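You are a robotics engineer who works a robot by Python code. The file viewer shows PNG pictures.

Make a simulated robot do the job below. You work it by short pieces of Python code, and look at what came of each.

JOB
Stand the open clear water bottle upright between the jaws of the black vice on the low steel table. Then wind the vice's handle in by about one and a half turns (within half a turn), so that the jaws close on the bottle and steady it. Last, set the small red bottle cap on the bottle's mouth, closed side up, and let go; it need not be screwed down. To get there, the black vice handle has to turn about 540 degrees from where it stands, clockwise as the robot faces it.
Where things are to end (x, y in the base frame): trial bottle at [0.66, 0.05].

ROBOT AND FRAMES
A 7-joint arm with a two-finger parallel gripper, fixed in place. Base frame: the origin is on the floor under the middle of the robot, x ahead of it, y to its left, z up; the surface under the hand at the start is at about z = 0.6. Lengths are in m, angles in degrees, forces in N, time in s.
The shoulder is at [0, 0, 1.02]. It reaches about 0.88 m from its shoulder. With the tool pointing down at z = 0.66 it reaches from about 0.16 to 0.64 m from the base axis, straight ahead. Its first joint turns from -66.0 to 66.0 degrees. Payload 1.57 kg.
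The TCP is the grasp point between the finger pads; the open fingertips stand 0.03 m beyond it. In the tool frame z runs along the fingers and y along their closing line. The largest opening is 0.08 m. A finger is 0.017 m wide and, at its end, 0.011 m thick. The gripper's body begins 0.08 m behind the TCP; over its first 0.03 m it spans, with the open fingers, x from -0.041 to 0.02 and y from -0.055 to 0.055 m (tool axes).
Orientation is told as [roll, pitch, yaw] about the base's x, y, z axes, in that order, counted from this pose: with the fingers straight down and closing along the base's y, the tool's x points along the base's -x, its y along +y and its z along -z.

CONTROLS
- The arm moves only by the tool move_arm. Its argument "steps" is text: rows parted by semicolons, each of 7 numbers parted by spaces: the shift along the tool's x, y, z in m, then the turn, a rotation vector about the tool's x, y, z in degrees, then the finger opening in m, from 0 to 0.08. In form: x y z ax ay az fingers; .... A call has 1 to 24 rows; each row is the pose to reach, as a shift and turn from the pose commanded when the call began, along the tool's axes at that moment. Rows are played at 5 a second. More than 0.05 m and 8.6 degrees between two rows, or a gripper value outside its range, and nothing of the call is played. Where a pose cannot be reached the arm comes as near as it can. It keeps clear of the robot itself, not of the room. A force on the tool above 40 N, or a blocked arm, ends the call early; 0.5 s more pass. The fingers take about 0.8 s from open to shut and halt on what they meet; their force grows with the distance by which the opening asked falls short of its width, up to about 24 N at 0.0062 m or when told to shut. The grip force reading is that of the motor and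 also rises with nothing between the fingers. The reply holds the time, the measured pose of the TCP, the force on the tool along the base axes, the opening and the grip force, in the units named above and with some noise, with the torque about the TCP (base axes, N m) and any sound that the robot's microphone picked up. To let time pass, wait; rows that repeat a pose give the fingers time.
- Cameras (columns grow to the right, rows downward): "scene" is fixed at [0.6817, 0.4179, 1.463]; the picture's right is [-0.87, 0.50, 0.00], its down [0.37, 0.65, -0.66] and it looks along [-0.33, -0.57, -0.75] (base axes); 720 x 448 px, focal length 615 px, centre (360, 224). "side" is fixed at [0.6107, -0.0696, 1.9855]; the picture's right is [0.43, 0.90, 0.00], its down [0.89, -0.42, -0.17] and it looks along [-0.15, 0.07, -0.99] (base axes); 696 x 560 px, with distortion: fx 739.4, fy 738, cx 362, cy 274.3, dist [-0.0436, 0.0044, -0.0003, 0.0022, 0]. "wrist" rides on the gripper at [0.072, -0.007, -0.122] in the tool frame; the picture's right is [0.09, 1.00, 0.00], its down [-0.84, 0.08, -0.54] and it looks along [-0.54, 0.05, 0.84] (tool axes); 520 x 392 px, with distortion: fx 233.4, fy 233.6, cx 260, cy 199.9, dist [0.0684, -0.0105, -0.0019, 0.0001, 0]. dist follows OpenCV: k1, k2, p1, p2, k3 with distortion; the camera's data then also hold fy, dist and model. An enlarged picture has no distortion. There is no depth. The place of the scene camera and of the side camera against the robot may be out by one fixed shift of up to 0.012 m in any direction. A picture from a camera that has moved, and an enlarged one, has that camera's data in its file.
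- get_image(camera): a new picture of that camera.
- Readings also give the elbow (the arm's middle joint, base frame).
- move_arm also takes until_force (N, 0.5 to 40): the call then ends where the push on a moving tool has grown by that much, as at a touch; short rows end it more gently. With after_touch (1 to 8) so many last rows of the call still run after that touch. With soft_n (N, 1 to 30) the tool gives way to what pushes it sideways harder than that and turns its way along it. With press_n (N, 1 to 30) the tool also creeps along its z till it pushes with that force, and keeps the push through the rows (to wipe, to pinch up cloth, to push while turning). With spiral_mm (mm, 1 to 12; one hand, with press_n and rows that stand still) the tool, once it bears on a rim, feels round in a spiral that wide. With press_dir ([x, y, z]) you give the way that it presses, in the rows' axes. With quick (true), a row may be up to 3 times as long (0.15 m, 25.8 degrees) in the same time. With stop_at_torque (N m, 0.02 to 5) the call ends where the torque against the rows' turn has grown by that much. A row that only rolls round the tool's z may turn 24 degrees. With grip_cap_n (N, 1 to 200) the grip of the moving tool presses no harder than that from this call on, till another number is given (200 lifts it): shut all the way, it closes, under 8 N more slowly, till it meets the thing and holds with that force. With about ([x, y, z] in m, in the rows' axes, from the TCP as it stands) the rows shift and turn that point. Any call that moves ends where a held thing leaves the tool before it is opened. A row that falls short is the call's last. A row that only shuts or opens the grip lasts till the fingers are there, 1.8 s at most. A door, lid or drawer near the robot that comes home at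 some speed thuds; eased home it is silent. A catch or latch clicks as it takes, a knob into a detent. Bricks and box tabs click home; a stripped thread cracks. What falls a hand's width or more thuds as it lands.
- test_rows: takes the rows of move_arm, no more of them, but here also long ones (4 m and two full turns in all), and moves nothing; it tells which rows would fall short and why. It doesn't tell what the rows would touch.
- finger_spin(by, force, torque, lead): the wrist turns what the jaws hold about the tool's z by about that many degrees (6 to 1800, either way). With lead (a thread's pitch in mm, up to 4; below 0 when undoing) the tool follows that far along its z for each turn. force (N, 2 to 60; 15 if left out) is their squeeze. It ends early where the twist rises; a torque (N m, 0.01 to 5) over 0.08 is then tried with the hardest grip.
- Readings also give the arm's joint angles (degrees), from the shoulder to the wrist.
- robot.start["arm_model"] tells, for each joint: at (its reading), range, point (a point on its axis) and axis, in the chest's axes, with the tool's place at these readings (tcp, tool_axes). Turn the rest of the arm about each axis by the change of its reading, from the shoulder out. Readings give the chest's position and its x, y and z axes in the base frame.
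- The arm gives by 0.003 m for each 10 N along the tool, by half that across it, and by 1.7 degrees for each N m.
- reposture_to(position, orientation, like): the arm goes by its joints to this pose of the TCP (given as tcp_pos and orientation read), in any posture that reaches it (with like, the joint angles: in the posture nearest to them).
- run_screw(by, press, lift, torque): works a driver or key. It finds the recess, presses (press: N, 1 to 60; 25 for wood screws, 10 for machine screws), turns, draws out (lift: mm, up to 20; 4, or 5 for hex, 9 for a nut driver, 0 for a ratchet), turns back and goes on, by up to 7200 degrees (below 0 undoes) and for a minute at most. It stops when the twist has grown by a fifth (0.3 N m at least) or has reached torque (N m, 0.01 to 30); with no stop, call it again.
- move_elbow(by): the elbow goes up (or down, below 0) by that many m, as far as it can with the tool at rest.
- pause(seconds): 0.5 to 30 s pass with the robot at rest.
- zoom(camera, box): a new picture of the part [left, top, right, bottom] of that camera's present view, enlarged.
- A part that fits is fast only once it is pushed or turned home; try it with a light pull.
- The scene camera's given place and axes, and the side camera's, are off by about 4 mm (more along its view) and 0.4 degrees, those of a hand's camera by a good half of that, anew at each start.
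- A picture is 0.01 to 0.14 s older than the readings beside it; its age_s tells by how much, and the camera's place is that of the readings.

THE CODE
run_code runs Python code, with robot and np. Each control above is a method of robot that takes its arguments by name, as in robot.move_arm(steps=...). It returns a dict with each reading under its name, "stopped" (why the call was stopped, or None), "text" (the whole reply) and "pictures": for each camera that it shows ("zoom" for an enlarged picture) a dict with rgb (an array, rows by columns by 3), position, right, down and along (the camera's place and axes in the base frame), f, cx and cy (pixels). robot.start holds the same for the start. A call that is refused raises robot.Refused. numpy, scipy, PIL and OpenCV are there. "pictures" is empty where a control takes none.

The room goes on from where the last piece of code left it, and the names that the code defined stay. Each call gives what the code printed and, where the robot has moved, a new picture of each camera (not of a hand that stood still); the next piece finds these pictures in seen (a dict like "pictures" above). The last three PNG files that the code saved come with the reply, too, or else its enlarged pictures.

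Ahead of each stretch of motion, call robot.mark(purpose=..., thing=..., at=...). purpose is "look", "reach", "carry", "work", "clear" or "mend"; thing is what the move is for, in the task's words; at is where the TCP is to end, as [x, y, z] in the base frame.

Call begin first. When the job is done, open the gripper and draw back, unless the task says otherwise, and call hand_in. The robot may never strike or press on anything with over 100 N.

Request:
begin()

```text
The code runs in /workdir/runs/start0.
clock: 0.0
tcp_pos: [0.4913, -0.0227, 1.0207]
orientation: [0.1, 0.0, 0.0]
contact_force: [-0.2, 0.2, 0.0]
moment: [0.02, 0.03, -0.01]
opening: 0.0803
grasp_force: 0.0
joint angles: [2.6, 26.1, 8.8, 76.4, 0.0, 68.7, -2.6]
elbow: [0.2083, -0.009, 1.3213]
chest position: [0.0004, 0.0008, 1.0199]
chest axes: [[1.0, 0.0, 0.0], [0.0, 1.0, 0.0], [0.0, 0.0, 1.0]]
at 0 s; pictures: scene, wrist, side
```

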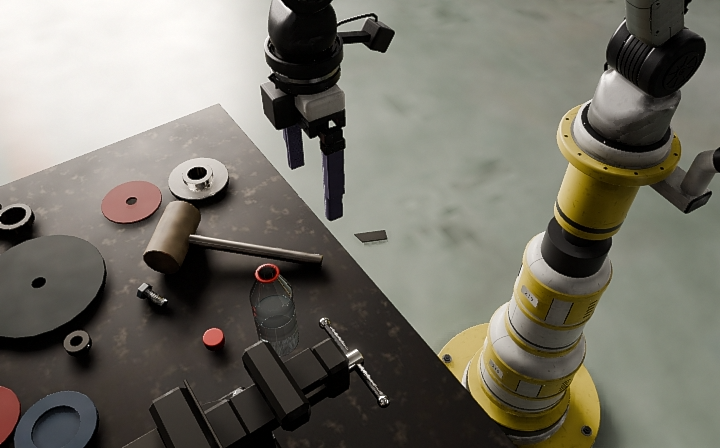

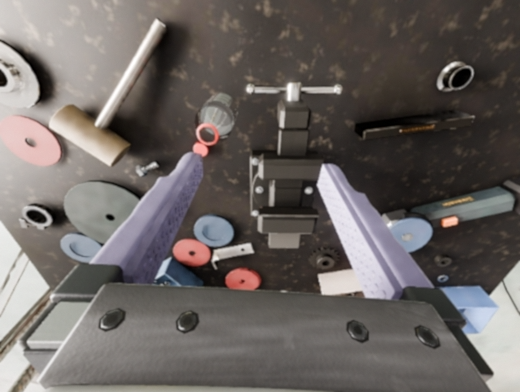

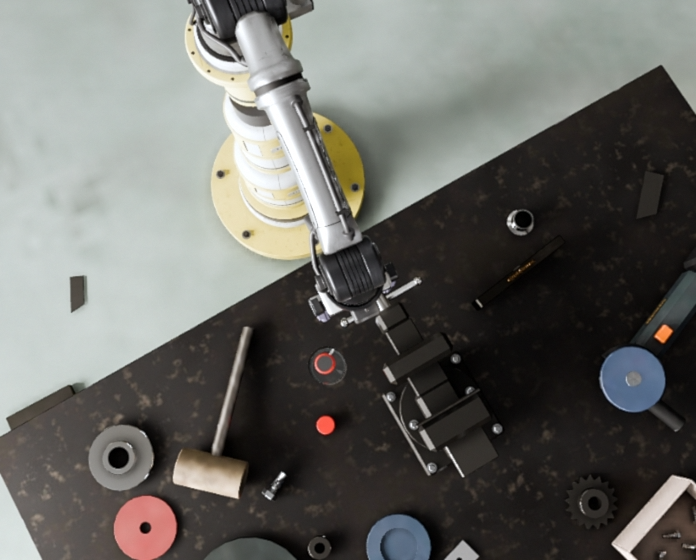

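```python
import json
s=robot.start
for k,v in s.items():
    if k!='pictures': print(k, v)
for c,p in s['pictures'].items():
    print(c,{k:(v if k!='rgb' else v.shape) for k,v in p.items()})
from PIL import Image
r=robot.zoom(camera='scene',box=[180,240,420,448])
print(r['text']); 
Z1=r['pictures']['zoom']; print({k:(v if k!='rgb' else v.shape) for k,v in Z1.items()})
r=robot.zoom(camera='side',box=[290,260,520,490])
Z2=r['pictures']['zoom']; print({k:(v if k!='rgb' else v.shape) for k,v in Z2.items()})
r=robot.zoom(camera='wrist',box=[170,60,370,260])
Z3=r['pictures']['zoom']; print({k:(v if k!='rgb' else v.shape) for k,v in Z3.items()})
```

```text
stopped None
text clock: 0.0
tcp_pos: [0.4913, -0.0227, 1.0207]
orientation: [0.1, 0.0, 0.0]
contact_force: [-0.2, 0.2, 0.0]
moment: [0.02, 0.03, -0.01]
opening: 0.0803
grasp_force: 0.0
joint angles: [2.6, 26.1, 8.8, 76.4, 0.0, 68.7, -2.6]
elbow: [0.2083, -0.009, 1.3213]
chest position: [0.0004, 0.0008, 1.0199]
chest axes: [[1.0, 0.0, 0.0], [0.0, 1.0, 0.0], [0.0, 0.0, 1.0]]
clock 0.0
tcp_pos [0.4913, -0.0227, 1.0207]
orientation [0.1, 0.0, 0.0]
contact_force [-0.2, 0.2, 0.0]
moment [0.02, 0.03, -0.01]
opening 0.0803
grasp_force 0.0
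joint angles [2.6, 26.1, 8.8, 76.4, 0.0, 68.7, -2.6]
elbow [0.2083, -0.009, 1.3213]
chest position [0.0004, 0.0008, 1.0199]
chest axes [[1.0, 0.0, 0.0], [0.0, 1.0, 0.0], [0.0, 0.0, 1.0]]
arm_model {'at': [2.6, 26.07, 8.83, 76.42, 0.0, 68.68, -2.6], 'range': [[-64.0, 64.0], [-84.0, 118.0], [-26.0, 95.0], [2.0, 147.0], [-164.0, 164.0], [-115.0, 115.0], [-172.0, 172.0]], 'point': [[0.0, 0.0, -0.118], [0.0, 0.0, 0.0], [0.0811, -0.0037, 0.166], [0.2103, -0.0095, 0.3011], [0.3071, -0.0139, 0.2941], [0.4909, -0.0223, 0.2222], [0.4909, -0.0223, 0.1562]], 'axis': [[0.0, 0.0, -1.0], [0.0453, 0.999, 0.0], [0.0453, 0.999, 0.0], [0.0453, 0.999, 0.0], [0.9306, -0.0422, -0.3636], [0.0453, 0.999, -0.0001], [0.0, -0.0001, -1.0]], 'slides': [False, False, False, False, False, False, False], 'tcp': [0.4909, -0.0223, 0.0012], 'tool_axes': [[-1.0, -0.0001, 0.0], [-0.0001, 1.0, -0.0001], [0.0, -0.0001, -1.0]]}
scene {'position': array([0.6817, 0.4179, 1.463 ]), 'right': array([-0.8678,  0.4969,  0.    ]), 'down': array([ 0.3727,  0.6508, -0.6615]), 'along': array([-0.3287, -0.574 , -0.75  ]), 'f': 615.4, 'cx': 360.0, 'cy': 224.0, 'age_s': 0.087, 'rgb': (448, 720, 3)}
wrist {'position': array([ 0.4174, -0.0283,  1.1441]), 'right': array([-0.0921,  0.9957, -0.    ]), 'down': array([0.8375, 0.0775, 0.541 ]), 'along': array([ 0.5387,  0.0497, -0.8411]), 'f': 233.4, 'cx': 260.0, 'cy': 199.9, 'fy': 233.6, 'dist': array([ 0.0684, -0.0105, -0.0019,  0.0001,  0.    ]), 'model': 'radial', 'age_s': 0.042, 'rgb': (392, 520, 3)}
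side {'position': array([ 0.6107, -0.0696,  1.9855]), 'right': array([0.43  , 0.9028, 0.    ]), 'down': array([ 0.8902, -0.424 , -0.1666]), 'along': array([-0.1504,  0.0716, -0.986 ]), 'f': 739.4, 'cx': 362.0, 'cy': 274.3, 'fy': 738.0, 'dist': array([-0.0436,  0.0044, -0.0003,  0.0022,  0.    ]), 'model': 'radial', 'age_s': 0.072, 'rgb': (560, 696, 3)}
2.15 times; it has an f, cx and cy of its own
{'position': array([0.6817, 0.4179, 1.463 ]), 'right': array([-0.8678,  0.4969,  0.    ]), 'down': array([ 0.3727,  0.6508, -0.6615]), 'along': array([-0.3287, -0.574 , -0.75  ]), 'f': 1325.6, 'cx': 489.2, 'cy': -34.5, 'age_s': 0.087, 'rgb': (448, 720, 3)}
{'position': array([ 0.6107, -0.0696,  1.9855]), 'right': array([0.43  , 0.9028, 0.    ]), 'down': array([ 0.8902, -0.424 , -0.1666]), 'along': array([-0.1504,  0.0716, -0.986 ]), 'f': 1794.0, 'cx': 243.4, 'cy': 34.7, 'age_s': 0.072, 'rgb': (562, 696, 3)}
{'position': array([ 0.4174, -0.0283,  1.1441]), 'right': array([-0.0921,  0.9957, -0.    ]), 'down': array([0.8375, 0.0775, 0.541 ]), 'along': array([ 0.5387,  0.0497, -0.8411]), 'f': 466.1, 'cx': 240.7, 'cy': 272.0, 'age_s': 0.042, 'rgb': (392, 520, 3)}
at 0 s; pictures: 002_zoom.png, 003_zoom.png, 004_zoom.png
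```

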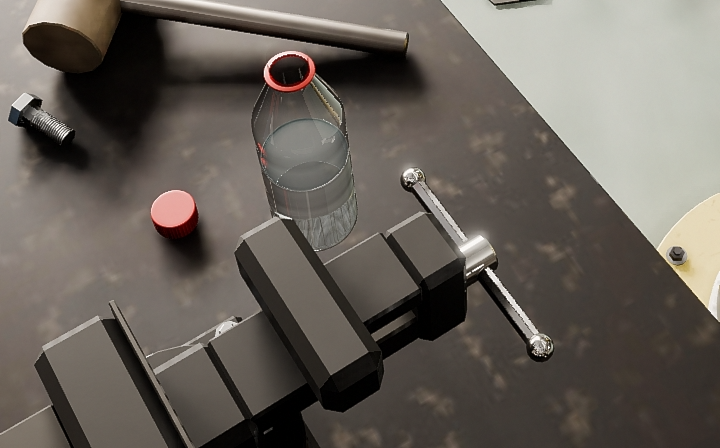

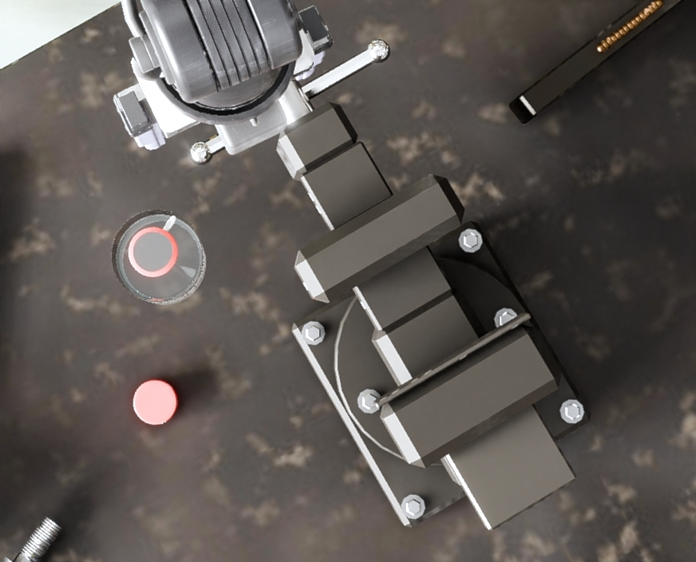

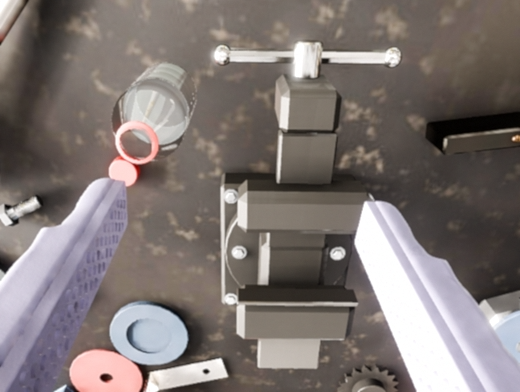

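```python
import cv2
from scipy.spatial.transform import Rotation as Rot
from scipy.optimize import least_squares
np.set_printoptions(precision=4,suppress=True,linewidth=150)
def ray(p,u,v):
    if 'dist' in p and p['dist'] is not None:
        K=np.array([[p['f'],0,p['cx']],[0,p.get('fy',p['f']),p['cy']],[0,0,1]])
        x,y=cv2.undistortPoints(np.array([[[u,v]]],float),K,np.array(p['dist'],float))[0,0]
    else:
        x=(u-p['cx'])/p['f']; y=(v-p['cy'])/p['f']
    d=np.array(p['along'])+x*np.array(p['right'])+y*np.array(p['down'])
    return np.array(p['position'],float),d/np.linalg.norm(d)
def proj(p,X):
    X=np.atleast_2d(np.array(X,float))-p['position']
    z=X@p['along']; x=X@p['right']/z; y=X@p['down']/z
    if 'dist' in p and p['dist'] is not None:
        k1,k2,p1,p2,k3=p['dist']; r2=x*x+y*y; k=1+k1*r2+k2*r2**2+k3*r2**3
        x,y=x*k+2*p1*x*y+p2*(r2+2*x*x), y*k+p1*(r2+2*y*y)+2*p2*x*y
    return np.c_[p['f']*x+p['cx'],p.get('fy',p['f'])*y+p['cy']]
def atz(p,u,v,z):
    o,d=ray(p,u,v); return o+d*(z-o[2])/d[2]
def tri(*obs):
    A=np.zeros((3,3));b=np.zeros(3);R=[]
    for p,u,v in obs:
        o,d=ray(p,u,v);M=np.eye(3)-np.outer(d,d);A+=M;b+=M@o;R.append((o,M))
    X=np.linalg.solve(A,b)
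    return X,[round(float(np.linalg.norm(M@(X-o))),4) for o,M in R]
def zoom(c,box):
    return robot.zoom(camera=c,box=box)['pictures']['zoom']
print('mouth',tri((Z1,289.5,71),(Z2,153,251.5),(Z3,137,143)))
print('cap',tri((Z1,173.5,208),(Z2,155,402),(Z3,123,172)))
print('ball-',tri((Z1,413,179),(Z2,201,152),(Z3,221,56)))
print('ball+',tri((Z1,540,347),(Z2,378,50),(Z3,393,57.5)))
A1=zoom('scene',[235,255,315,365])
A2=zoom('scene',[300,305,410,415])
A3=zoom('scene',[130,330,330,448])
```

```text
mouth (array([ 0.5364, -0.0991,  0.7724]), [0.0027, 0.0036, 0.0039])
cap (array([ 0.6284, -0.1493,  0.6064]), [0.0028, 0.0035, 0.0037])
ball- (array([ 0.4803, -0.0397,  0.6782]), [0.0015, 0.0038, 0.0031])
ball+ (array([0.4682, 0.1123, 0.6838]), [0.0024, 0.0044, 0.0028])
at 0 s; pictures: 005_zoom.png, 006_zoom.png, 007_zoom.png
```

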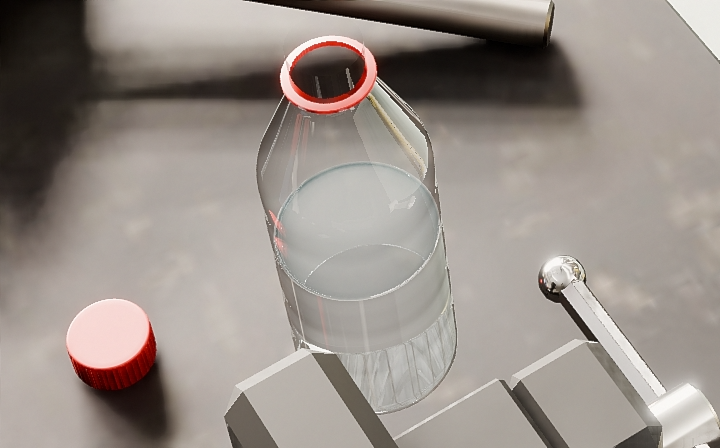

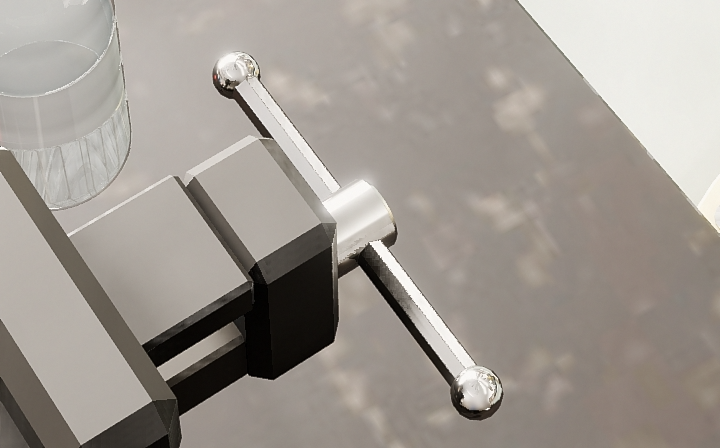

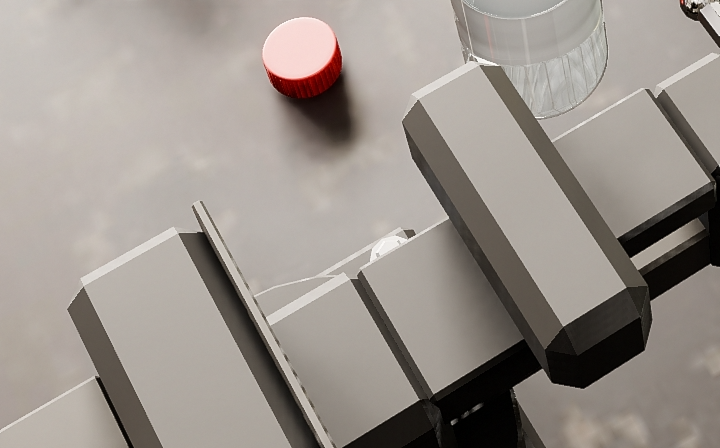

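```python
B1=zoom('side',[370,325,510,455])
B2=zoom('wrist',[240,140,340,250])
B3=zoom('wrist',[235,70,350,160])
```

```text
at 0 s; pictures: 008_zoom.png, 009_zoom.png, 010_zoom.png
```

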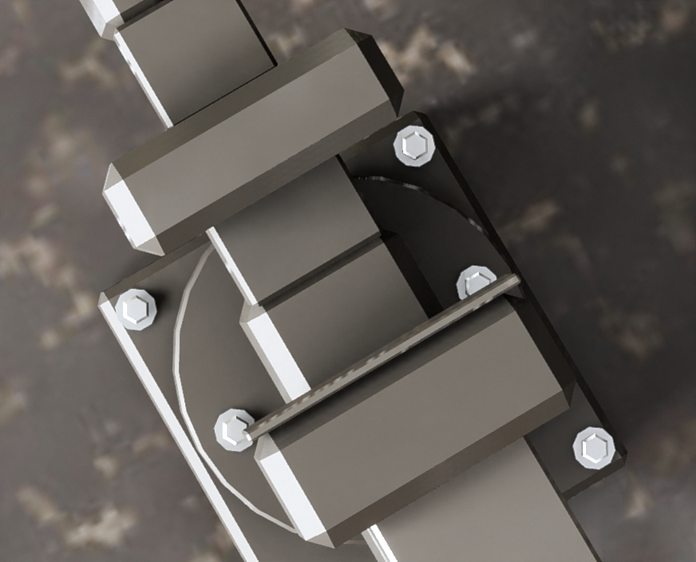

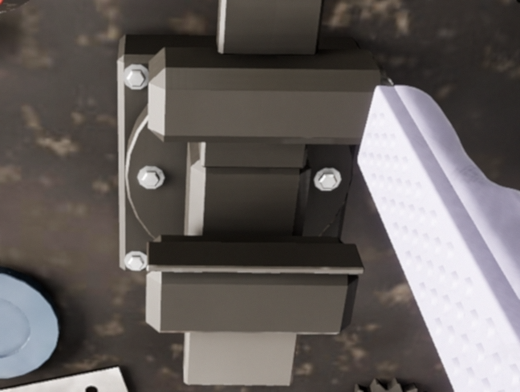

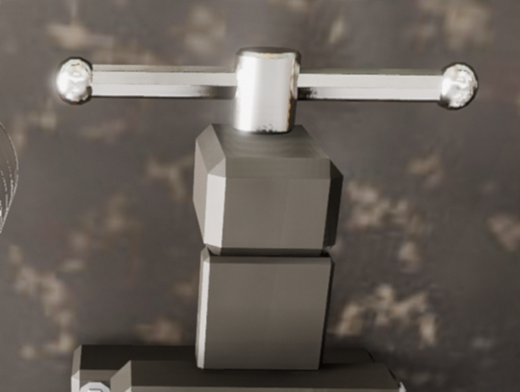

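```python
C1=zoom('scene',[230,0,420,230])
C2=zoom('wrist',[175,85,255,165])
C3=zoom('side',[280,335,380,445])
```

```text
at 0 s; pictures: 011_zoom.png, 012_zoom.png, 013_zoom.png
```

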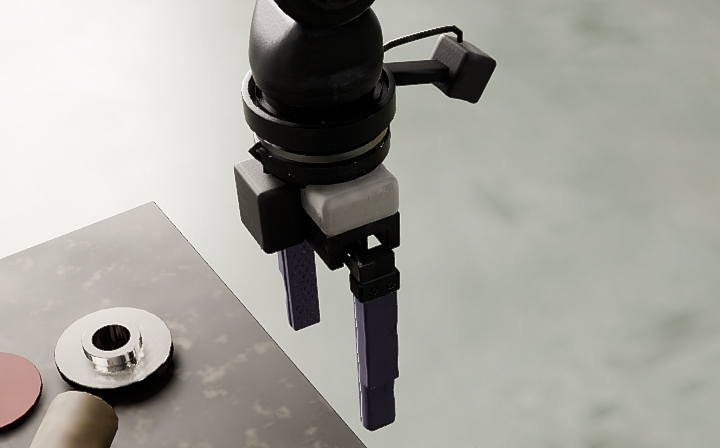

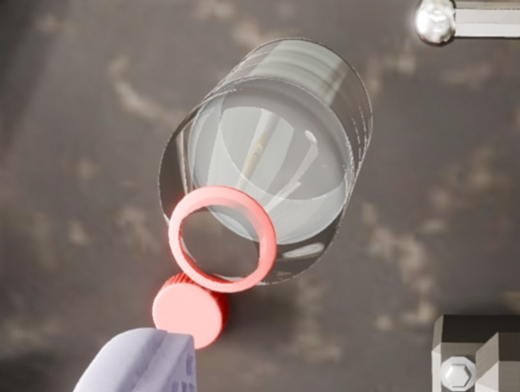

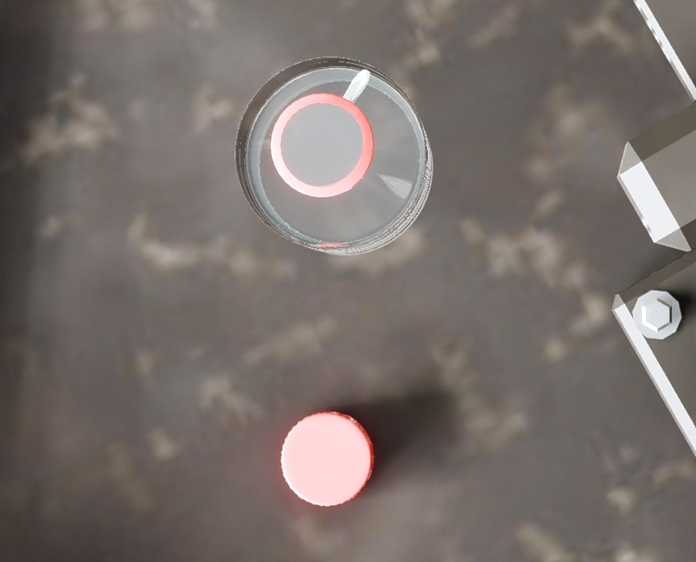

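```python
D1=zoom('scene',[0,140,340,360])
D2=zoom('wrist',[0,10,200,250])
D3=zoom('side',[70,315,350,560])
```

```text
at 0 s; pictures: 014_zoom.png, 015_zoom.png, 016_zoom.png
```

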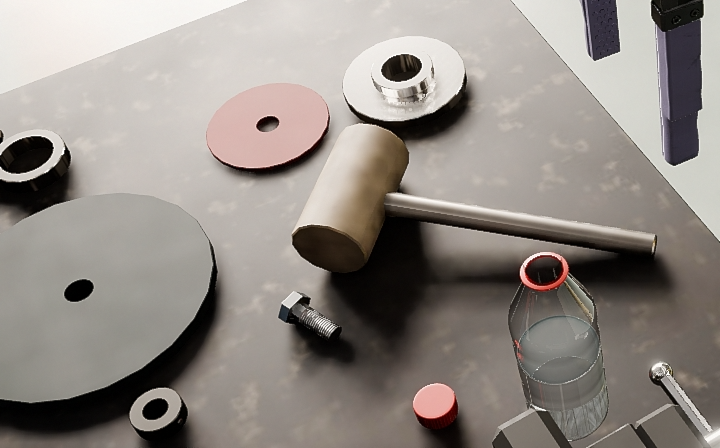

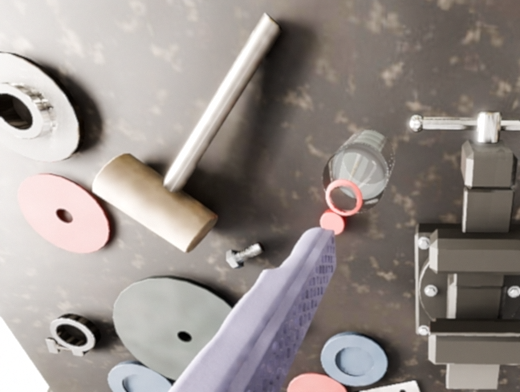

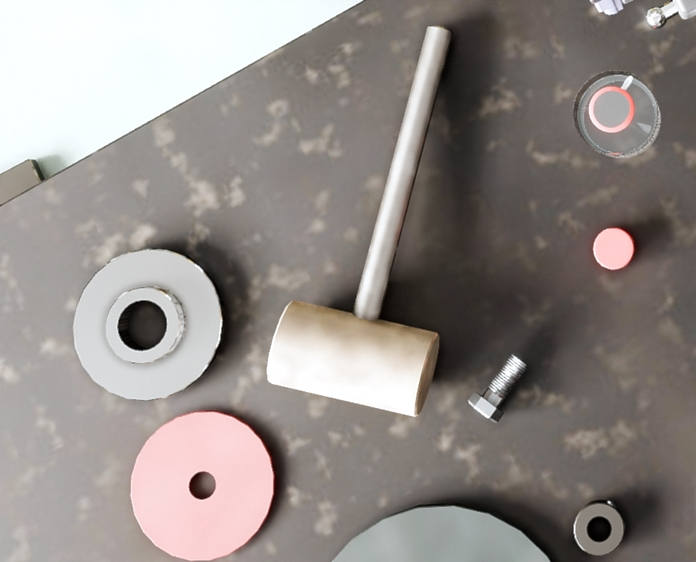

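```python
OBS={
'mouth':[('scene',A1,329,73.5),('side',C3,322.5,145),('wrist',C2,222,239)],
'cap':[('scene',A1,109,334),('side',C3,326,459),('wrist',C2,187.5,316)],
'ballm':[('scene',A2,236,75),('side',Z2,201,152),('wrist',B3,75,80)],
'ballp':[('scene',A2,477,392),('side',Z2,378,50),('wrist',B3,458,85)],
'red':[('scene',D1,267.5,124),('side',D3,202.5,485),('wrist',D2,64.5,215.5)],
'grey':[('scene',D1,79,290),('wrist',D2,184.5,336)],
'flange':[('scene',D1,401,67.5),('side',D3,142,325)],
'collar':[('scene',D1,155.5,409),('side',D3,598.5,529)],
'mj1':[('scene',A3,479,66),('side',B1,123,180)],
'mj2':[('scene',A3,418,99),('side',B1,150,228)],
'mj3':[('scene',A3,563,326),('side',B1,386,96)],
'mj4':[('scene',A3,627,287),('side',B1,360,49)],
'fj1':[('scene',A3,178,233),('side',B1,279,446)],
'fj2':[('scene',A3,83,287),('side',B1,324,528),('wrist',B2,160,332)],
'fj3':[('side',B1,562,393),('wrist',B2,340,333)],
'pl1':[('scene',A3,197,202),('side',B1,247,434),('wrist',B2,147,268)],
'pl2':[('side',B1,518,279),('wrist',B2,363,271)],
'b1':[('side',B1,136,309),('wrist',B2,135,77)],
'b2':[('side',B1,235,429),('wrist',B2,150,178)],
'b3':[('side',B1,476,286),('wrist',B2,328,180)],
'b4':[('side',Z2,413,506),('wrist',B2,135,261)],
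}
FIX={'tipp':([0.4913,-0.0227+0.0402+0.0055,0.9907],[('scene',C1,377,418)]),
     'tipm':([0.4913,-0.0227-0.0402-0.0055,0.9907],[('scene',C1,304,320)])}
for k,(X,o) in FIX.items(): print(k,proj(C1,X))
def corr(p,c):
    q=dict(p); R=Rot.from_rotvec(c[3:6]).as_matrix()
    q['position']=np.array(p['position'])+c[:3]
    for k in('right','down','along'): q[k]=R@np.array(p[k])
    return q
names=list(OBS)
X0=np.array([tri(*[(p,u,v) for c,p,u,v in OBS[n]])[0] for n in names])
cams=['scene','side','wrist']
def res(x,usefix=True):
    C=dict(zip(cams,x[:18].reshape(3,6))); sh=x[18:21]; X=x[21:].reshape(-1,3); r=[]
    for n,P in zip(names,X):
        for c,p,u,v in OBS[n]:
            r+=list((proj(corr(p,C[c]),P)[0]-[u,v])/1.2)
    if usefix:
      for k,(P,o) in FIX.items():
        for c,p,u,v in o: r+=list((proj(corr(p,C[c]),P)[0]-[u,v])/4)
    r+=list((C['scene'][:3]-sh)/0.004)+list((C['side'][:3]-sh)/0.004)+list(sh/0.006)+list(C['wrist'][:3]/0.002)
    r+=list(C['scene'][3:]/0.005)+list(C['side'][3:]/0.005)+list(C['wrist'][3:]/0.003)
    return np.array(r)
sol=least_squares(res,np.r_[np.zeros(21),X0.ravel()],loss='soft_l1',x_scale=0.001)
print(sol.x[:18].reshape(3,6),sol.x[18:21],sol.cost)
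CC=dict(zip(cams,sol.x[:18].reshape(3,6)))
for n,P in zip(names,sol.x[21:].reshape(-1,3)):
    print(n,P,[np.round(proj(corr(p,CC[c]),P)[0]-[u,v],1) for c,p,u,v in OBS[n]])
```

```text
tipp [[370.4535 407.3556]]
tipm [[296.5743 307.075 ]]
[[ 0.0028  0.0007  0.0134 -0.0001  0.     -0.0001]
 [ 0.0028  0.001   0.0121  0.0007 -0.0029  0.0013]
 [ 0.0036  0.0004 -0.0042 -0.0004  0.0004 -0.0003]] [0.0023 0.0007 0.0115] 21.66970060705749
mouth [ 0.5389 -0.0982  0.7815] [array([-0.6,  0.4]), array([-0.3, -1.2]), array([-0.2,  0.3])]
cap [ 0.6318 -0.1485  0.6143] [array([-1. ,  0.1]), array([ 0.5, -0.6]), array([-0.7, -0.5])]
ballm [ 0.4834 -0.0387  0.6888] [array([ 0.5, -0.1]), array([-0.2,  0.9]), array([0.1, 0.2])]
ballp [0.4712 0.1117 0.6905] [array([ 1.1, -0.1]), array([0.2, 0.6]), array([-0.4,  0.4])]
red [ 0.6598 -0.5265  0.6015] [array([ 0.1, -0. ]), array([0.2, 0.2]), array([-0.2, -0.3])]
grey [ 0.8543 -0.4031  0.6112] [array([0., 0.]), array([-0.1,  0. ])]
flange [ 0.5242 -0.517   0.62  ] [array([ 0.6, -0.2]), array([0.1, 0.5])]
collar [ 0.8248 -0.2515  0.6132] [array([-0.4,  0.1]), array([-0.2, -0.4])]
mj1 [ 0.5876 -0.0069  0.7697] [array([-1. ,  0.2]), array([-0.2, -1.2])]
mj2 [ 0.6107 -0.0062  0.7676] [array([ 2.5, -0.3]), array([0.4, 5.1])]
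mj3 [0.6029 0.0985 0.77  ] [array([ 0.8, -0.2]), array([0.2, 1. ])]
mj4 [0.5796 0.0982 0.7738] [array([-1.9,  0.3]), array([-0.3, -6.9])]
fj1 [0.7036 0.0029 0.7711] [array([ 0.4, -0.1]), array([0.2, 0.5])]
fj2 [0.7381 0.0051 0.7701] [array([-0.2, -0.5]), array([0.6, 0.2]), array([ 0.2, -1.1])]
fj3 [0.7321 0.1093 0.7679] [array([ 0.4, -0.4]), array([-1. ,  0.1])]
pl1 [ 0.6943 -0.0061  0.7695] [array([-0.2, -0. ]), array([-0.3,  0. ]), array([ 0.6, -0. ])]
pl2 [0.6867 0.1133 0.7675] [array([-0.2,  0.2]), array([ 0.3, -0. ])]
b1 [ 0.6362 -0.0194  0.6452] [array([-0.5,  0.2]), array([1. , 0.1])]
b2 [ 0.6972 -0.0045  0.6664] [array([-0.3,  0.2]), array([0.7, 0.1])]
b3 [0.6878 0.1114 0.6667] [array([ 0.1, -0.1]), array([-0.3,  0. ])]
b4 [ 0.7803 -0.0081  0.6455] [array([-0.6,  0.3]), array([0.7, 0.1])]
at 0 s; pictures: none, as the robot has not moved
```

```python
def S(p): return corr(p,CC['scene'])
def D(p): return corr(p,CC['side'])
def W0(p): return corr(p,CC['wrist'])
P0=robot.start['pictures']
print('edge',[atz(D(P0['side']),u,v,0.6) for u,v in[(0,436),(661,66),(200,324)]], [atz(S(P0['scene']),u,v,0.6) for u,v in [(219,103),(440,360)]])
yaw=np.radians(4.5); ax=np.array([np.cos(yaw),np.sin(yaw),0]); ay=np.array([-np.sin(yaw),np.cos(yaw),0]); az=np.array([0,0,1.])
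H0=np.array([0.4773,0.0365,0.6897])
def vf(X): X=np.array(X); return np.array([(X-H0)@ax,(X-H0)@ay,X[2]])
for n,P in zip(names,sol.x[21:].reshape(-1,3)):
    print(n,vf(P))
def T(n,*o):
    X,e=tri(*o); print(n,X,vf(X),e); return X
T('housing top -y',(S(A3),350,279),(D(B1),266,312))
T('housing top +y',(S(A3),418,400),(D(B1),385,244))
T('slide top -y',(S(A3),362,269),(D(B1),258,302))
T('slide top +y',(S(A3),433,393),(D(B1),380,231))
T('slide front -y',(S(A3),646,89),(D(B1),120,33))
T('slide front +y',(S(A2),250,279),(D(Z2),358,142))
T('block top a',(S(A2),192,180),(D(Z2),303,169))
T('block top b',(S(A2),258,140),(D(Z2),286,135))
T('block top c',(S(A2),322,222),(D(Z2),331,108))
T('block top d',(S(A2),257,262),(D(Z2),349,139))
print('wrist cam in scene zoom',proj(S(C1),P0['wrist']['position']))
E1=zoom('scene',[190,370,280,448])
E2=zoom('side',[385,345,475,435])
E3=zoom('scene',[320,0,410,80])
```

```text
edge [array([ 0.3913, -0.7123,  0.6   ]), array([0.2761, 0.7655, 0.6   ]), array([ 0.3589, -0.286 ,  0.6   ])] [array([ 0.3971, -0.7349,  0.6   ]), array([0.3332, 0.061 , 0.6   ])]
mouth [ 0.0508 -0.1391  0.7815]
cap [ 0.1396 -0.1965  0.6143]
ballm [ 0.0002 -0.0755  0.6888]
ballp [-0.0002  0.0754  0.6905]
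red [ 0.1378 -0.5755  0.6015]
grey [ 0.3414 -0.4678  0.6112]
flange [ 0.0033 -0.5555  0.62  ]
collar [ 0.3238 -0.3144  0.6132]
mj1 [ 0.1065 -0.0519  0.7697]
mj2 [ 0.1296 -0.053   0.7676]
mj3 [0.1301 0.0519 0.77  ]
mj4 [0.1069 0.0534 0.7738]
fj1 [ 0.223  -0.0513  0.7711]
fj2 [ 0.2576 -0.0518  0.7701]
fj3 [0.2597 0.0526 0.7679]
pl1 [ 0.213  -0.0595  0.7695]
pl2 [0.2148 0.0602 0.7675]
b1 [ 0.1541 -0.0682  0.6452]
b2 [ 0.216  -0.0581  0.6664]
b3 [0.2157 0.0581 0.6667]
b4 [ 0.2985 -0.0682  0.6455]
housing top -y [0.6575 0.0238 0.7252] [ 0.1787 -0.0268  0.7252] [0.0005, 0.0005]
housing top +y [0.6538 0.0781 0.7264] [0.1792 0.0276 0.7264] [0.0005, 0.0005]
slide top -y [0.6525 0.0227 0.7258] [ 0.1736 -0.0276  0.7258] [0.0006, 0.0006]
slide top +y [0.6484 0.0785 0.7268] [0.1738 0.0285 0.7268] [0.0005, 0.0005]
slide front -y [0.5344 0.0183 0.745 ] [ 0.0555 -0.0226  0.745 ] [0.0007, 0.0007]
slide front +y [0.5291 0.063  0.7433] [0.0537 0.0223 0.7433] [0.0, 0.0]
block top a [0.529  0.0201 0.7408] [ 0.0502 -0.0204  0.7408] [0.0006, 0.0006]
block top b [0.5031 0.0194 0.7439] [ 0.0243 -0.0191  0.7439] [0.0, 0.0]
block top c [0.4992 0.0564 0.743 ] [0.0234 0.0181 0.743 ] [0.0002, 0.0002]
block top d [0.5243 0.0583 0.7425] [0.0486 0.018  0.7425] [0.0002, 0.0002]
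wrist cam in scene zoom [[447.716   91.8911]]
at 0 s; pictures: 017_zoom.png, 018_zoom.png, 019_zoom.png
```

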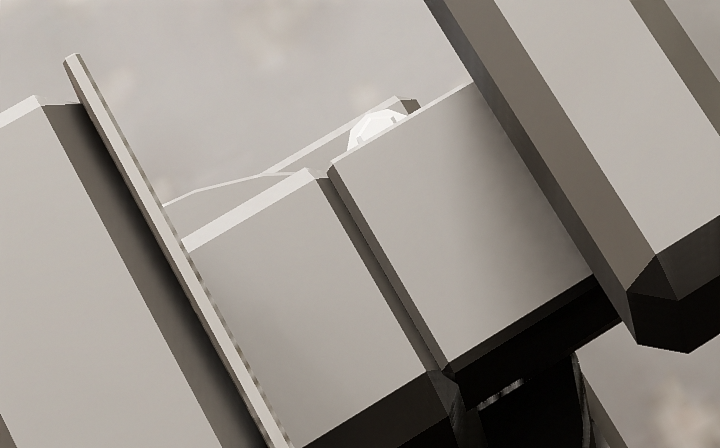

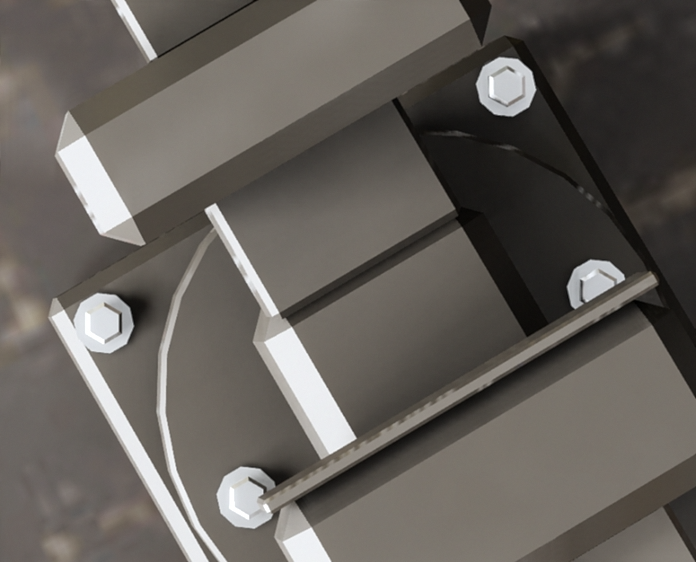

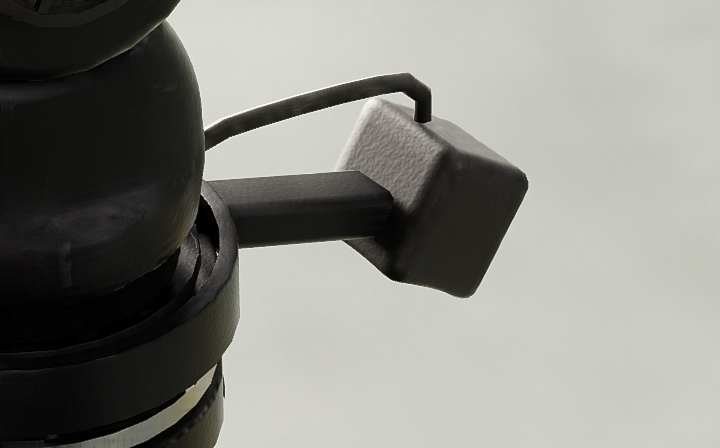

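```python
print('mov face',vf(atz(D(E2),144,246,0.76)),vf(atz(D(E2),483,47,0.76)))
print('mov top',vf(atz(D(E2),130,218,0.769)),vf(atz(D(E2),88,137,0.769)), vf(atz(D(E2),69,111,0.76)))
print('plate face',vf(atz(D(E2),263,495,0.769)),vf(atz(D(E2),649,271,0.769)),'back',vf(atz(D(E2),272,512,0.769)),vf(atz(D(E2),658,286,0.769)))
print('hub',[vf(atz(W0(B3),u,v,0.69)) for u,v in[(236,85),(298,85),(267,50),(267,130),(160,65),(160,97),(57,80),(93,80)]])
from PIL import ImageDraw
def circ(c,r,n=60,u=(1,0,0),v=(0,1,0)):
    t=np.linspace(0,2*np.pi,n); return np.array(c)+r*np.outer(np.cos(t),u)+r*np.outer(np.sin(t),v)
def overlay(p,curves,name,sc=1.5):
    im=Image.fromarray(p['rgb']).resize((int(p['rgb'].shape[1]*sc),int(p['rgb'].shape[0]*sc)),Image.LANCZOS); d=ImageDraw.Draw(im)
    for c in curves:
        uv=(proj(p,c)+0.0)*sc
        if len(uv)==1: d.ellipse([uv[0,0]-2,uv[0,1]-2,uv[0,0]+2,uv[0,1]+2],fill=(0,255,0))
        else: d.line([tuple(x) for x in uv],fill=(0,255,0),width=1)
    im.save(name)
bx,by=0.5389,-0.0982
cv=[circ([bx,by,0.7815],0.0165),circ([bx,by,0.6],0.0325),circ([bx,by,0.68],0.0325),circ([bx,by,0.735],0.0325),circ([0.6318,-0.1485,0.6143],0.017),circ([0.6318,-0.1485,0.6],0.017)]
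overlay(S(A1),cv,'o1.png');overlay(W0(C2),cv,'o2.png',2);overlay(D(C3),cv,'o3.png')
```

```text
mov face [ 0.1398 -0.0527  0.76  ] [0.1396 0.0531 0.76  ]
mov top [ 0.1315 -0.0526  0.769 ] [ 0.1076 -0.0516  0.769 ] [ 0.0989 -0.052   0.76  ]
plate face [ 0.2111 -0.0587  0.769 ] [0.212  0.0595 0.769 ] back [ 0.2161 -0.0589  0.769 ] [0.2165 0.0595 0.769 ]
hub [array([ 0.0009, -0.012 ,  0.69  ]), array([0.0006, 0.0125, 0.69  ]), array([-0.0117, -0.0009,  0.69  ]), array([0.0173, 0.0018, 0.69  ]), array([-0.0059, -0.0422,  0.69  ]), array([ 0.0057, -0.0418,  0.69  ]), array([ 0.    , -0.0826,  0.69  ]), array([-0.0002, -0.0684,  0.69  ])]
at 0 s; pictures: o1.png, o2.png, o3.png
```

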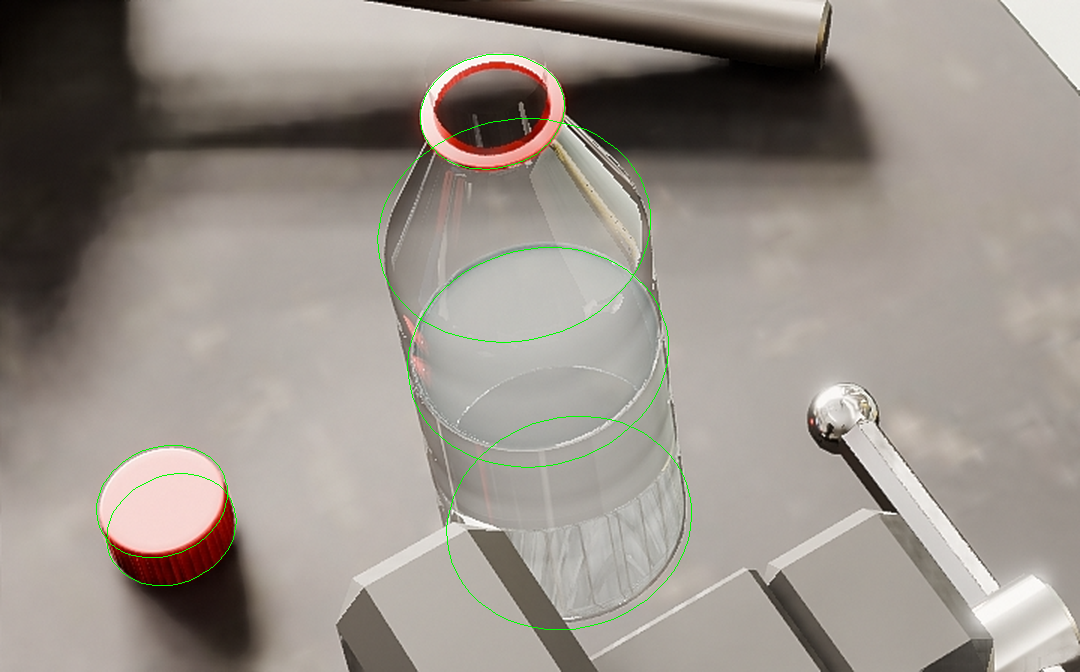

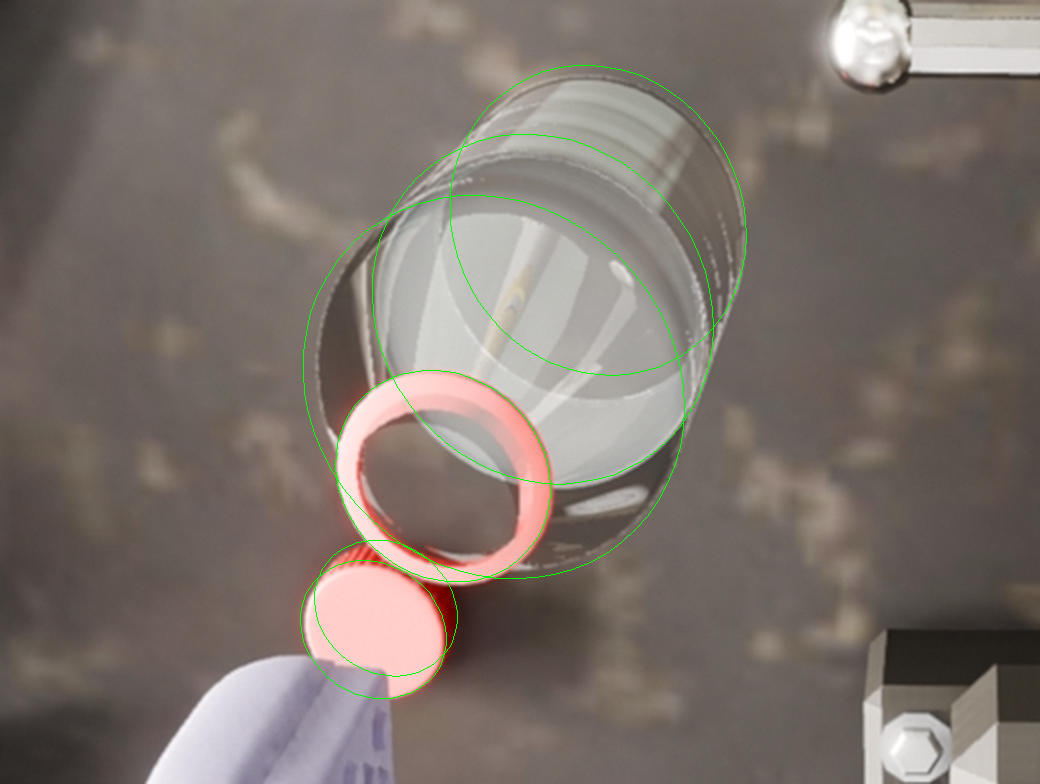

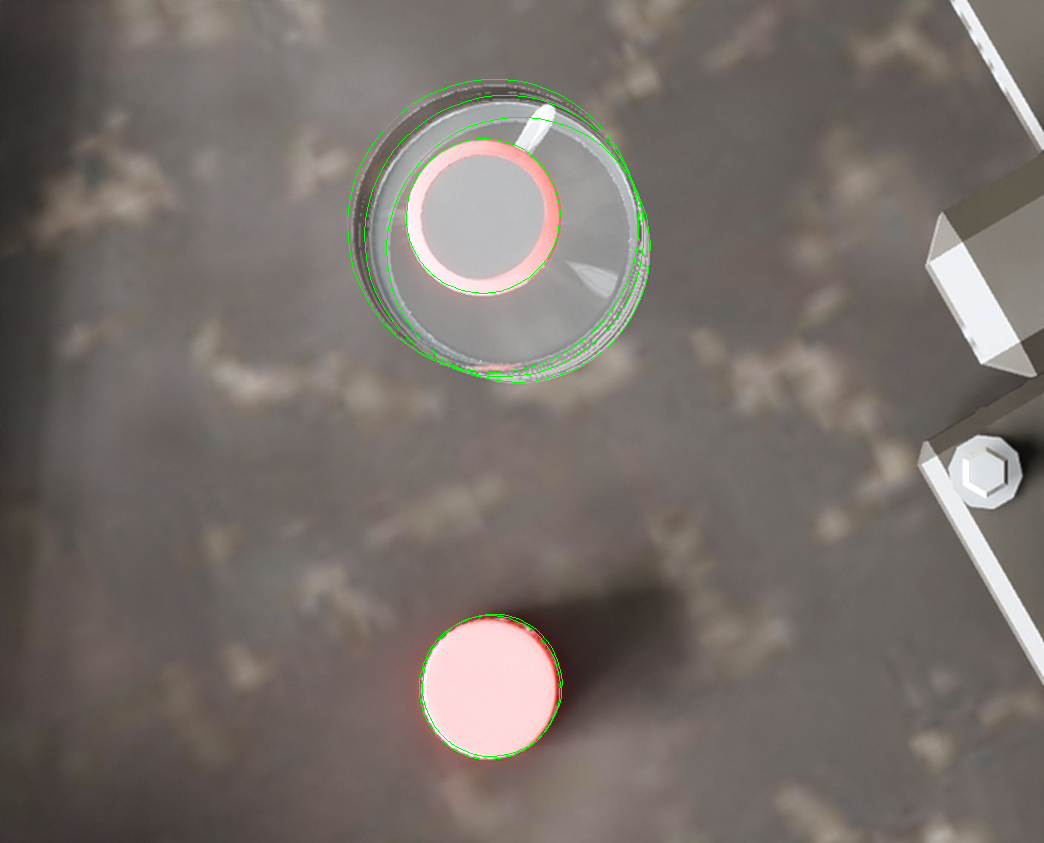

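```python
AM=robot.start['arm_model']; CH=np.array([0.0004,0.0,1.0199])
Q0=np.array(AM['at']); LO,HI=np.array(AM['range']).T
PT=np.array(AM['point']); AX=np.array(AM['axis']); AX=AX/np.linalg.norm(AX,axis=1)[:,None]
RD=np.diag([-1.,1,-1])
def fk(q,full=False):
    R=np.eye(3);t=np.zeros(3);pts=[]
    for i in range(7):
        pts.append(R@PT[i]+t+CH)
        Ri=Rot.from_rotvec(AX[i]*np.radians(q[i]-Q0[i])).as_matrix()
        t=R@(PT[i]-Ri@PT[i])+t; R=R@Ri
    p=R@np.array(AM['tcp'])+t+CH
    return (p,R@RD,np.array(pts)) if full else (p,R@RD)
def ik(p,R,q0):
    def f(q):
        a,b=fk(q); return np.r_[(a-p)*1000,np.degrees(Rot.from_matrix(b@R.T).as_rotvec())*3,(q-q0)*0.003]
    s=least_squares(f,np.clip(q0,LO+.01,HI-.01),bounds=(LO,HI)); return s.x,np.linalg.norm(s.fun[:6])
def ori(rpy): return Rot.from_euler('xyz',rpy,degrees=True).as_matrix()@RD
def rpy(R): return Rot.from_matrix(R@RD.T).as_euler('xyz',degrees=True)
def tool(tilt,yaw,roll=0): return ori([0,-tilt,yaw])@Rot.from_euler('z',roll,degrees=True).as_matrix()
print(tool(45,0))
def chk(n,p,R,q0=Q0):
    q,e=ik(np.array(p),R,np.array(q0,float)); P=fk(q,True)[2]; print(n,np.round(q),round(e,1),'elbow',P[3],'wrist',P[5]); return q
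for t in(30,45,60,75):
    chk(f'bottle {t}',[bx,by,0.705],tool(t,-10))
    chk(f'vice {t}',[0.655,0.05,0.831],tool(t,4.5))
    chk(f'vice up {t}',[0.655,0.05,0.90],tool(t,4.5))
for t in(45,55,65,75,90):
    for dy,dz in[(0,0),(0,0.055),(0.055,0),(0,-0.055),(-0.055,0)]:
        chk(f'handle {t} {dy} {dz}',H0-0.015*ax+dy*ay+dz*az,tool(t,4.5))
for t in(0,10,20,30,40):
    chk(f'cap {t}',np.array([0.632,-0.1485,0.607])-0.022*tool(t,-13)[:,2],tool(t,-13))
    chk(f'capm {t}',np.array([0.657,0.05,0.94])-0.022*tool(t,4.5)[:,2],tool(t,4.5))
```

```text
[[-0.7071  0.      0.7071]
 [ 0.      1.      0.    ]
 [-0.7071  0.     -0.7071]]
bottle 30 [ 10.  42.  39.  79.  -1. -10.   1.] 0.0 elbow [ 0.3055 -0.056   1.1592] wrist [ 0.4301 -0.079   0.8964]
vice 30 [-4. 46. 20. 67.  0. 17. -0.] 0.0 elbow [0.3126 0.0238 1.1982] wrist [0.5448 0.0413 1.0224]
vice up 30 [-4. 41. 16. 68.  0. 25. -0.] 0.0 elbow [0.2917 0.0222 1.2352] wrist [0.5448 0.0413 1.0914]
bottle 45 [ 10.  39.  49.  79.  -1. -33.   0.] 0.0 elbow [ 0.2974 -0.0548  1.1391] wrist [ 0.385  -0.0711  0.8613]
vice 45 [-4. 40. 29. 74. -1. -8.  1.] 0.0 elbow [0.3009 0.0228 1.2007] wrist [0.4992 0.0377 0.9873]
vice up 45 [-4. 36. 21. 80. -5. -1.  5.] 0.0 elbow [0.2788 0.0211 1.2467] wrist [0.4992 0.0377 1.0563]
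bottle 60 [ 11.  41.  59.  75.  -1. -54.   0.] 0.0 elbow [ 0.2934 -0.0543  1.1014] wrist [ 0.3504 -0.065   0.8155]
vice 60 [ -4.  38.  39.  75.  -0. -31.   0.] 0.0 elbow [0.2989 0.0226 1.1816] wrist [0.4642 0.035  0.9415]
vice up 60 [ -4.  30.  35.  79.  -0. -24.   0.] 0.0 elbow [0.2728 0.0206 1.2302] wrist [0.4642 0.035  1.0105]
bottle 75 [ 11.  47.  65.  67.  -1. -73.   0.] 0.0 elbow [ 0.2917 -0.0542  1.0515] wrist [ 0.3287 -0.0611  0.7622]
vice 75 [ -4.  40.  47.  71.  -0. -52.   0.] 0.0 elbow [0.3037 0.0229 1.1448] wrist [0.4422 0.0333 0.8882]
vice up 75 [ -4.  31.  44.  77.  -0. -47.   0.] 0.0 elbow [0.2797 0.0211 1.1992] wrist [0.4422 0.0333 0.9572]
handle 45 0 0 [ -4.  31.  63.  86.  -0. -45.  -0.] 0.0 elbow [0.2766 0.0209 1.1362] wrist [0.3066 0.0231 0.846 ]
handle 45 0 0.055 [ -4.  21.  61.  93.  -0. -40.   0.] 0.0 elbow [0.2538 0.0192 1.1879] wrist [0.3066 0.0231 0.901 ]
handle 45 0.055 0 [-14.  32.  62.  86.  10. -44.  -0.] 0.0 elbow [0.2716 0.0701 1.136 ] wrist [0.3022 0.0779 0.846 ]
handle 45 0 -0.055 [ -4.  42.  63.  78.  -0. -48.  -0.] 0.0 elbow [0.2934 0.0221 1.0824] wrist [0.3066 0.0231 0.791 ]
handle 45 -0.055 0 [  6.  32.  61.  86. -10. -45.   0.] 0.0 elbow [ 0.2799 -0.0285  1.1361] wrist [ 0.3109 -0.0318  0.846 ]
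handle 55 0 0 [ -4.  32.  70.  81.  -0. -59.  -0.] 0.0 elbow [0.2723 0.0205 1.1081] wrist [0.2819 0.0211 0.8165]
handle 55 0 0.055 [ -4.  21.  69.  89.  -0. -55.  -0.] 0.0 elbow [0.2515 0.0189 1.1616] wrist [0.2819 0.0211 0.8715]
handle 55 0.055 0 [-15.  33.  69.  81.  10. -58.   1.] 0.0 elbow [0.2665 0.073  1.108 ] wrist [0.2776 0.0759 0.8165]
handle 55 0 -0.055 [ -4.  44.  69.  73.  -0. -62.  -0.] 0.0 elbow [0.2868 0.0216 1.0532] wrist [0.2819 0.0211 0.7615]
handle 55 -0.055 0 [  7.  33.  68.  82. -11. -58.  -1.] 0.0 elbow [ 0.2753 -0.0323  1.108 ] wrist [ 0.2862 -0.0337  0.8165]
handle 65 0 0 [ -4.  36.  76.  75.  -0. -72.  -0.] 0.0 elbow [0.2692 0.0202 1.0748] wrist [0.2627 0.0196 0.7831]
handle 65 0 0.055 [ -4.  24.  76.  84.  -0. -68.  -0.] 0.0 elbow [0.2511 0.0188 1.1296] wrist [0.2627 0.0196 0.8381]
handle 65 0.055 0 [-16.  37.  74.  76.  11. -71.   1.] 0.0 elbow [0.2629 0.0758 1.0748] wrist [0.2584 0.0744 0.7831]
handle 65 0 -0.055 [ -4.  49.  73.  67.  -0. -74.  -0.] 0.0 elbow [0.2811 0.0211 1.0193] wrist [0.2627 0.0196 0.7281]
handle 65 -0.055 0 [  8.  37.  74.  76. -11. -72.  -1.] 0.0 elbow [ 0.2721 -0.0358  1.0748] wrist [ 0.267  -0.0352  0.7831]
handle 75 0 0 [ -4.  42.  79.  68.  -0. -84.  -0.] 0.0 elbow [0.2673 0.02   1.0381] wrist [0.2495 0.0186 0.7469]
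handle 75 0 0.055 [ -4.  28.  81.  77.  -0. -81.  -0.] 0.0 elbow [0.2523 0.0189 1.0936] wrist [0.2495 0.0186 0.8019]
handle 75 0.055 0 [-17.  43.  77.  69.  12. -84.   2.] 0.0 elbow [0.2604 0.078  1.0382] wrist [0.2452 0.0734 0.7469]
handle 75 0 -0.055 [ -4.  56.  74.  61.  -0. -86.  -0.] 0.0 elbow [0.2759 0.0206 0.9825] wrist [0.2495 0.0186 0.6919]
handle 75 -0.055 0 [  8.  43.  77.  69. -12. -84.  -2.] 0.0 elbow [ 0.27   -0.0385  1.0382] wrist [ 0.2539 -0.0363  0.7469]
handle 90 0 0 [  -4.   54.   78.   57.   -0. -100.   -0.] 0.0 elbow [0.2658 0.0198 0.9805] wrist [0.242  0.018  0.6897]
handle 90 0 0.055 [ -4.  40.  84.  65.  -0. -98.  -0.] 0.0 elbow [0.2562 0.0191 1.0361] wrist [0.242  0.018  0.7447]
handle 90 0.055 0 [ -17.   55.   77.   58.   13. -100.    2.] 0.0 elbow [0.2584 0.0792 0.9807] wrist [0.2377 0.0728 0.6897]
handle 90 0 -0.055 [  -4.   69.   71.   51.   -0. -101.   -0.] 0.0 elbow [0.2683 0.02   0.9253] wrist [0.242  0.018  0.6347]
handle 90 -0.055 0 [   9.   55.   76.   58.  -13. -100.   -2.] 0.0 elbow [ 0.2682 -0.04    0.9806] wrist [ 0.2463 -0.0368  0.6897]
cap 0 [ 13. 105.  -9.  14.  -0.  68.  -0.] 4.5 elbow [ 0.3504 -0.0822  0.9251] wrist [ 0.625  -0.1469  0.8507]
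capm 0 [-4. 76. -9. 14. -0. 96. -0.] 9.2 elbow [0.36   0.0274 1.1104] wrist [0.6422 0.0489 1.1814]
cap 10 [13. 82.  8. 40.  0. 39. -0.] 0.0 elbow [ 0.3584 -0.0842  1.0138] wrist [ 0.5909 -0.139   0.8463]
capm 10 [-4. 57.  0. 42.  0. 71. -0.] 0.0 elbow [0.3246 0.0247 1.1979] wrist [0.6149 0.0467 1.1793]
cap 20 [13. 73. 17. 51.  0. 19. -1.] 0.0 elbow [ 0.3522 -0.0829  1.0437] wrist [ 0.551  -0.1298  0.8353]
capm 20 [-4. 45.  7. 58.  0. 50. -0.] 0.0 elbow [0.2928 0.0222 1.2425] wrist [0.5741 0.0435 1.1683]
cap 30 [13. 72. 15. 64. -7. -1.  7.] 0.0 elbow [ 0.3526 -0.0831  1.0577] wrist [ 0.5136 -0.1212  0.8174]
capm 30 [-4. 36. 14. 69.  0. 31. -0.] 0.0 elbow [0.2687 0.0203 1.266 ] wrist [0.5359 0.0405 1.1504]
cap 40 [ 13.  65.  31.  59.  -1. -16.   0.] 0.0 elbow [ 0.3391 -0.08    1.0466] wrist [ 0.4798 -0.1134  0.7931]
capm 40 [-4. 30. 20. 77.  1. 13. -1.] 0.0 elbow [0.2521 0.019  1.2768] wrist [0.5013 0.0377 1.1261]
at 0 s; pictures: none, as the robot has not moved
```

```python
CH=np.array([0,0,1.02])
CMD=[np.array([0.4911,-0.0225,1.021]),ori([0,0,0])]
LOG=[]
def rows(poses,op):
    p0,R0=CMD; out=[]
    ops=op if hasattr(op,'__len__') else [op]*len(poses)
    for (p,R),o in zip(poses,ops):
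        d=R0.T@(np.array(p)-p0); rv=np.degrees(Rot.from_matrix(R0.T@R).as_rotvec())
        out.append(' '.join(f'{x:.5f}' for x in d)+' '+' '.join(f'{x:.3f}' for x in rv)+f' {o:.4f}')
    return '; '.join(out)
def play(poses,op,show=True,**kw):
    r=robot.move_arm(steps=rows(poses,op),**kw); LOG.append(r)
    if r['stopped']:
        CMD[0]=np.array(r['tcp_pos']); CMD[1]=poses[-1][1] if np.allclose(poses[-1][1],CMD[1],atol=1e-4) else ori(r['orientation'])
    else: CMD[0]=np.array(poses[-1][0]); CMD[1]=poses[-1][1]
    if show: print(r['text'].split('chest position')[0].replace('\n',' | '),'|| STOP:',r['stopped'],'| cmd',CMD[0],rpy(CMD[1]), r['text'].split('chest axes')[-1].split('\n',1)[1:] )
    return r
def test(poses,op): print(robot.test_rows(steps=rows(poses,op))['text'])
def ease(n): t=np.arange(1,n+1)/n; return (1-np.cos(np.pi*t))/2
def bez(P,s):
    P=[np.array(p,float) for p in P]
    while len(P)>1: P=[a+(b-a)*s for a,b in zip(P[:-1],P[1:])]
    return P[0]
def azim(p): return np.degrees(np.arctan2(p[1],p[0]))
def line(p,n,R=None):
    p0,R0=CMD; R=R0 if R is None else R; rv=Rot.from_matrix(R@R0.T).as_rotvec()
    return [(p0+(np.array(p)-p0)*s,Rot.from_rotvec(rv*s).as_matrix()@R0) for s in ease(n)]
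G=np.array([bx,by,0.702]); RG=tool(60,azim(G)); PRE=G-0.095*RG[:,2]
path=[]
for s in ease(15):
    p=bez([CMD[0],[0.46,-0.05,0.92],PRE-0.04*RG[:,2]+[0,0,0.02],PRE],s)
    path.append((p,tool(60*s,azim(p),-2.62*(1-s))))
test(path,0.08)
robot.mark(purpose='reach',thing='clear water bottle',at=[float(x) for x in G])
r=play(path,0.08)
F1=zoom('wrist',[130,20,390,260])
F2=zoom('scene',[230,200,430,400])
```

```text
every row is in reach
clock: 3.5 | tcp_pos: [0.4565, -0.083, 0.7503] | orientation: [-0.4, -59.7, -10.0] | contact_force: [-0.5, -0.1, -0.6] | moment: [0.0, -0.01, 0.0] | opening: 0.0803 | grasp_force: 0.1 | joint angles: [10.2, 29.5, 60.0, 96.6, 0.1, -65.7, -0.2] | elbow: [0.271, -0.05, 1.1545] | joints allow a turn about the tool's z of: [170.0, -170.0] |  || STOP: None | cmd [ 0.458  -0.0835  0.7495] [  0.     -60.     -10.3273] []
at 4 s; pictures: scene, wrist, side, 022_zoom.png, 023_zoom.png
```

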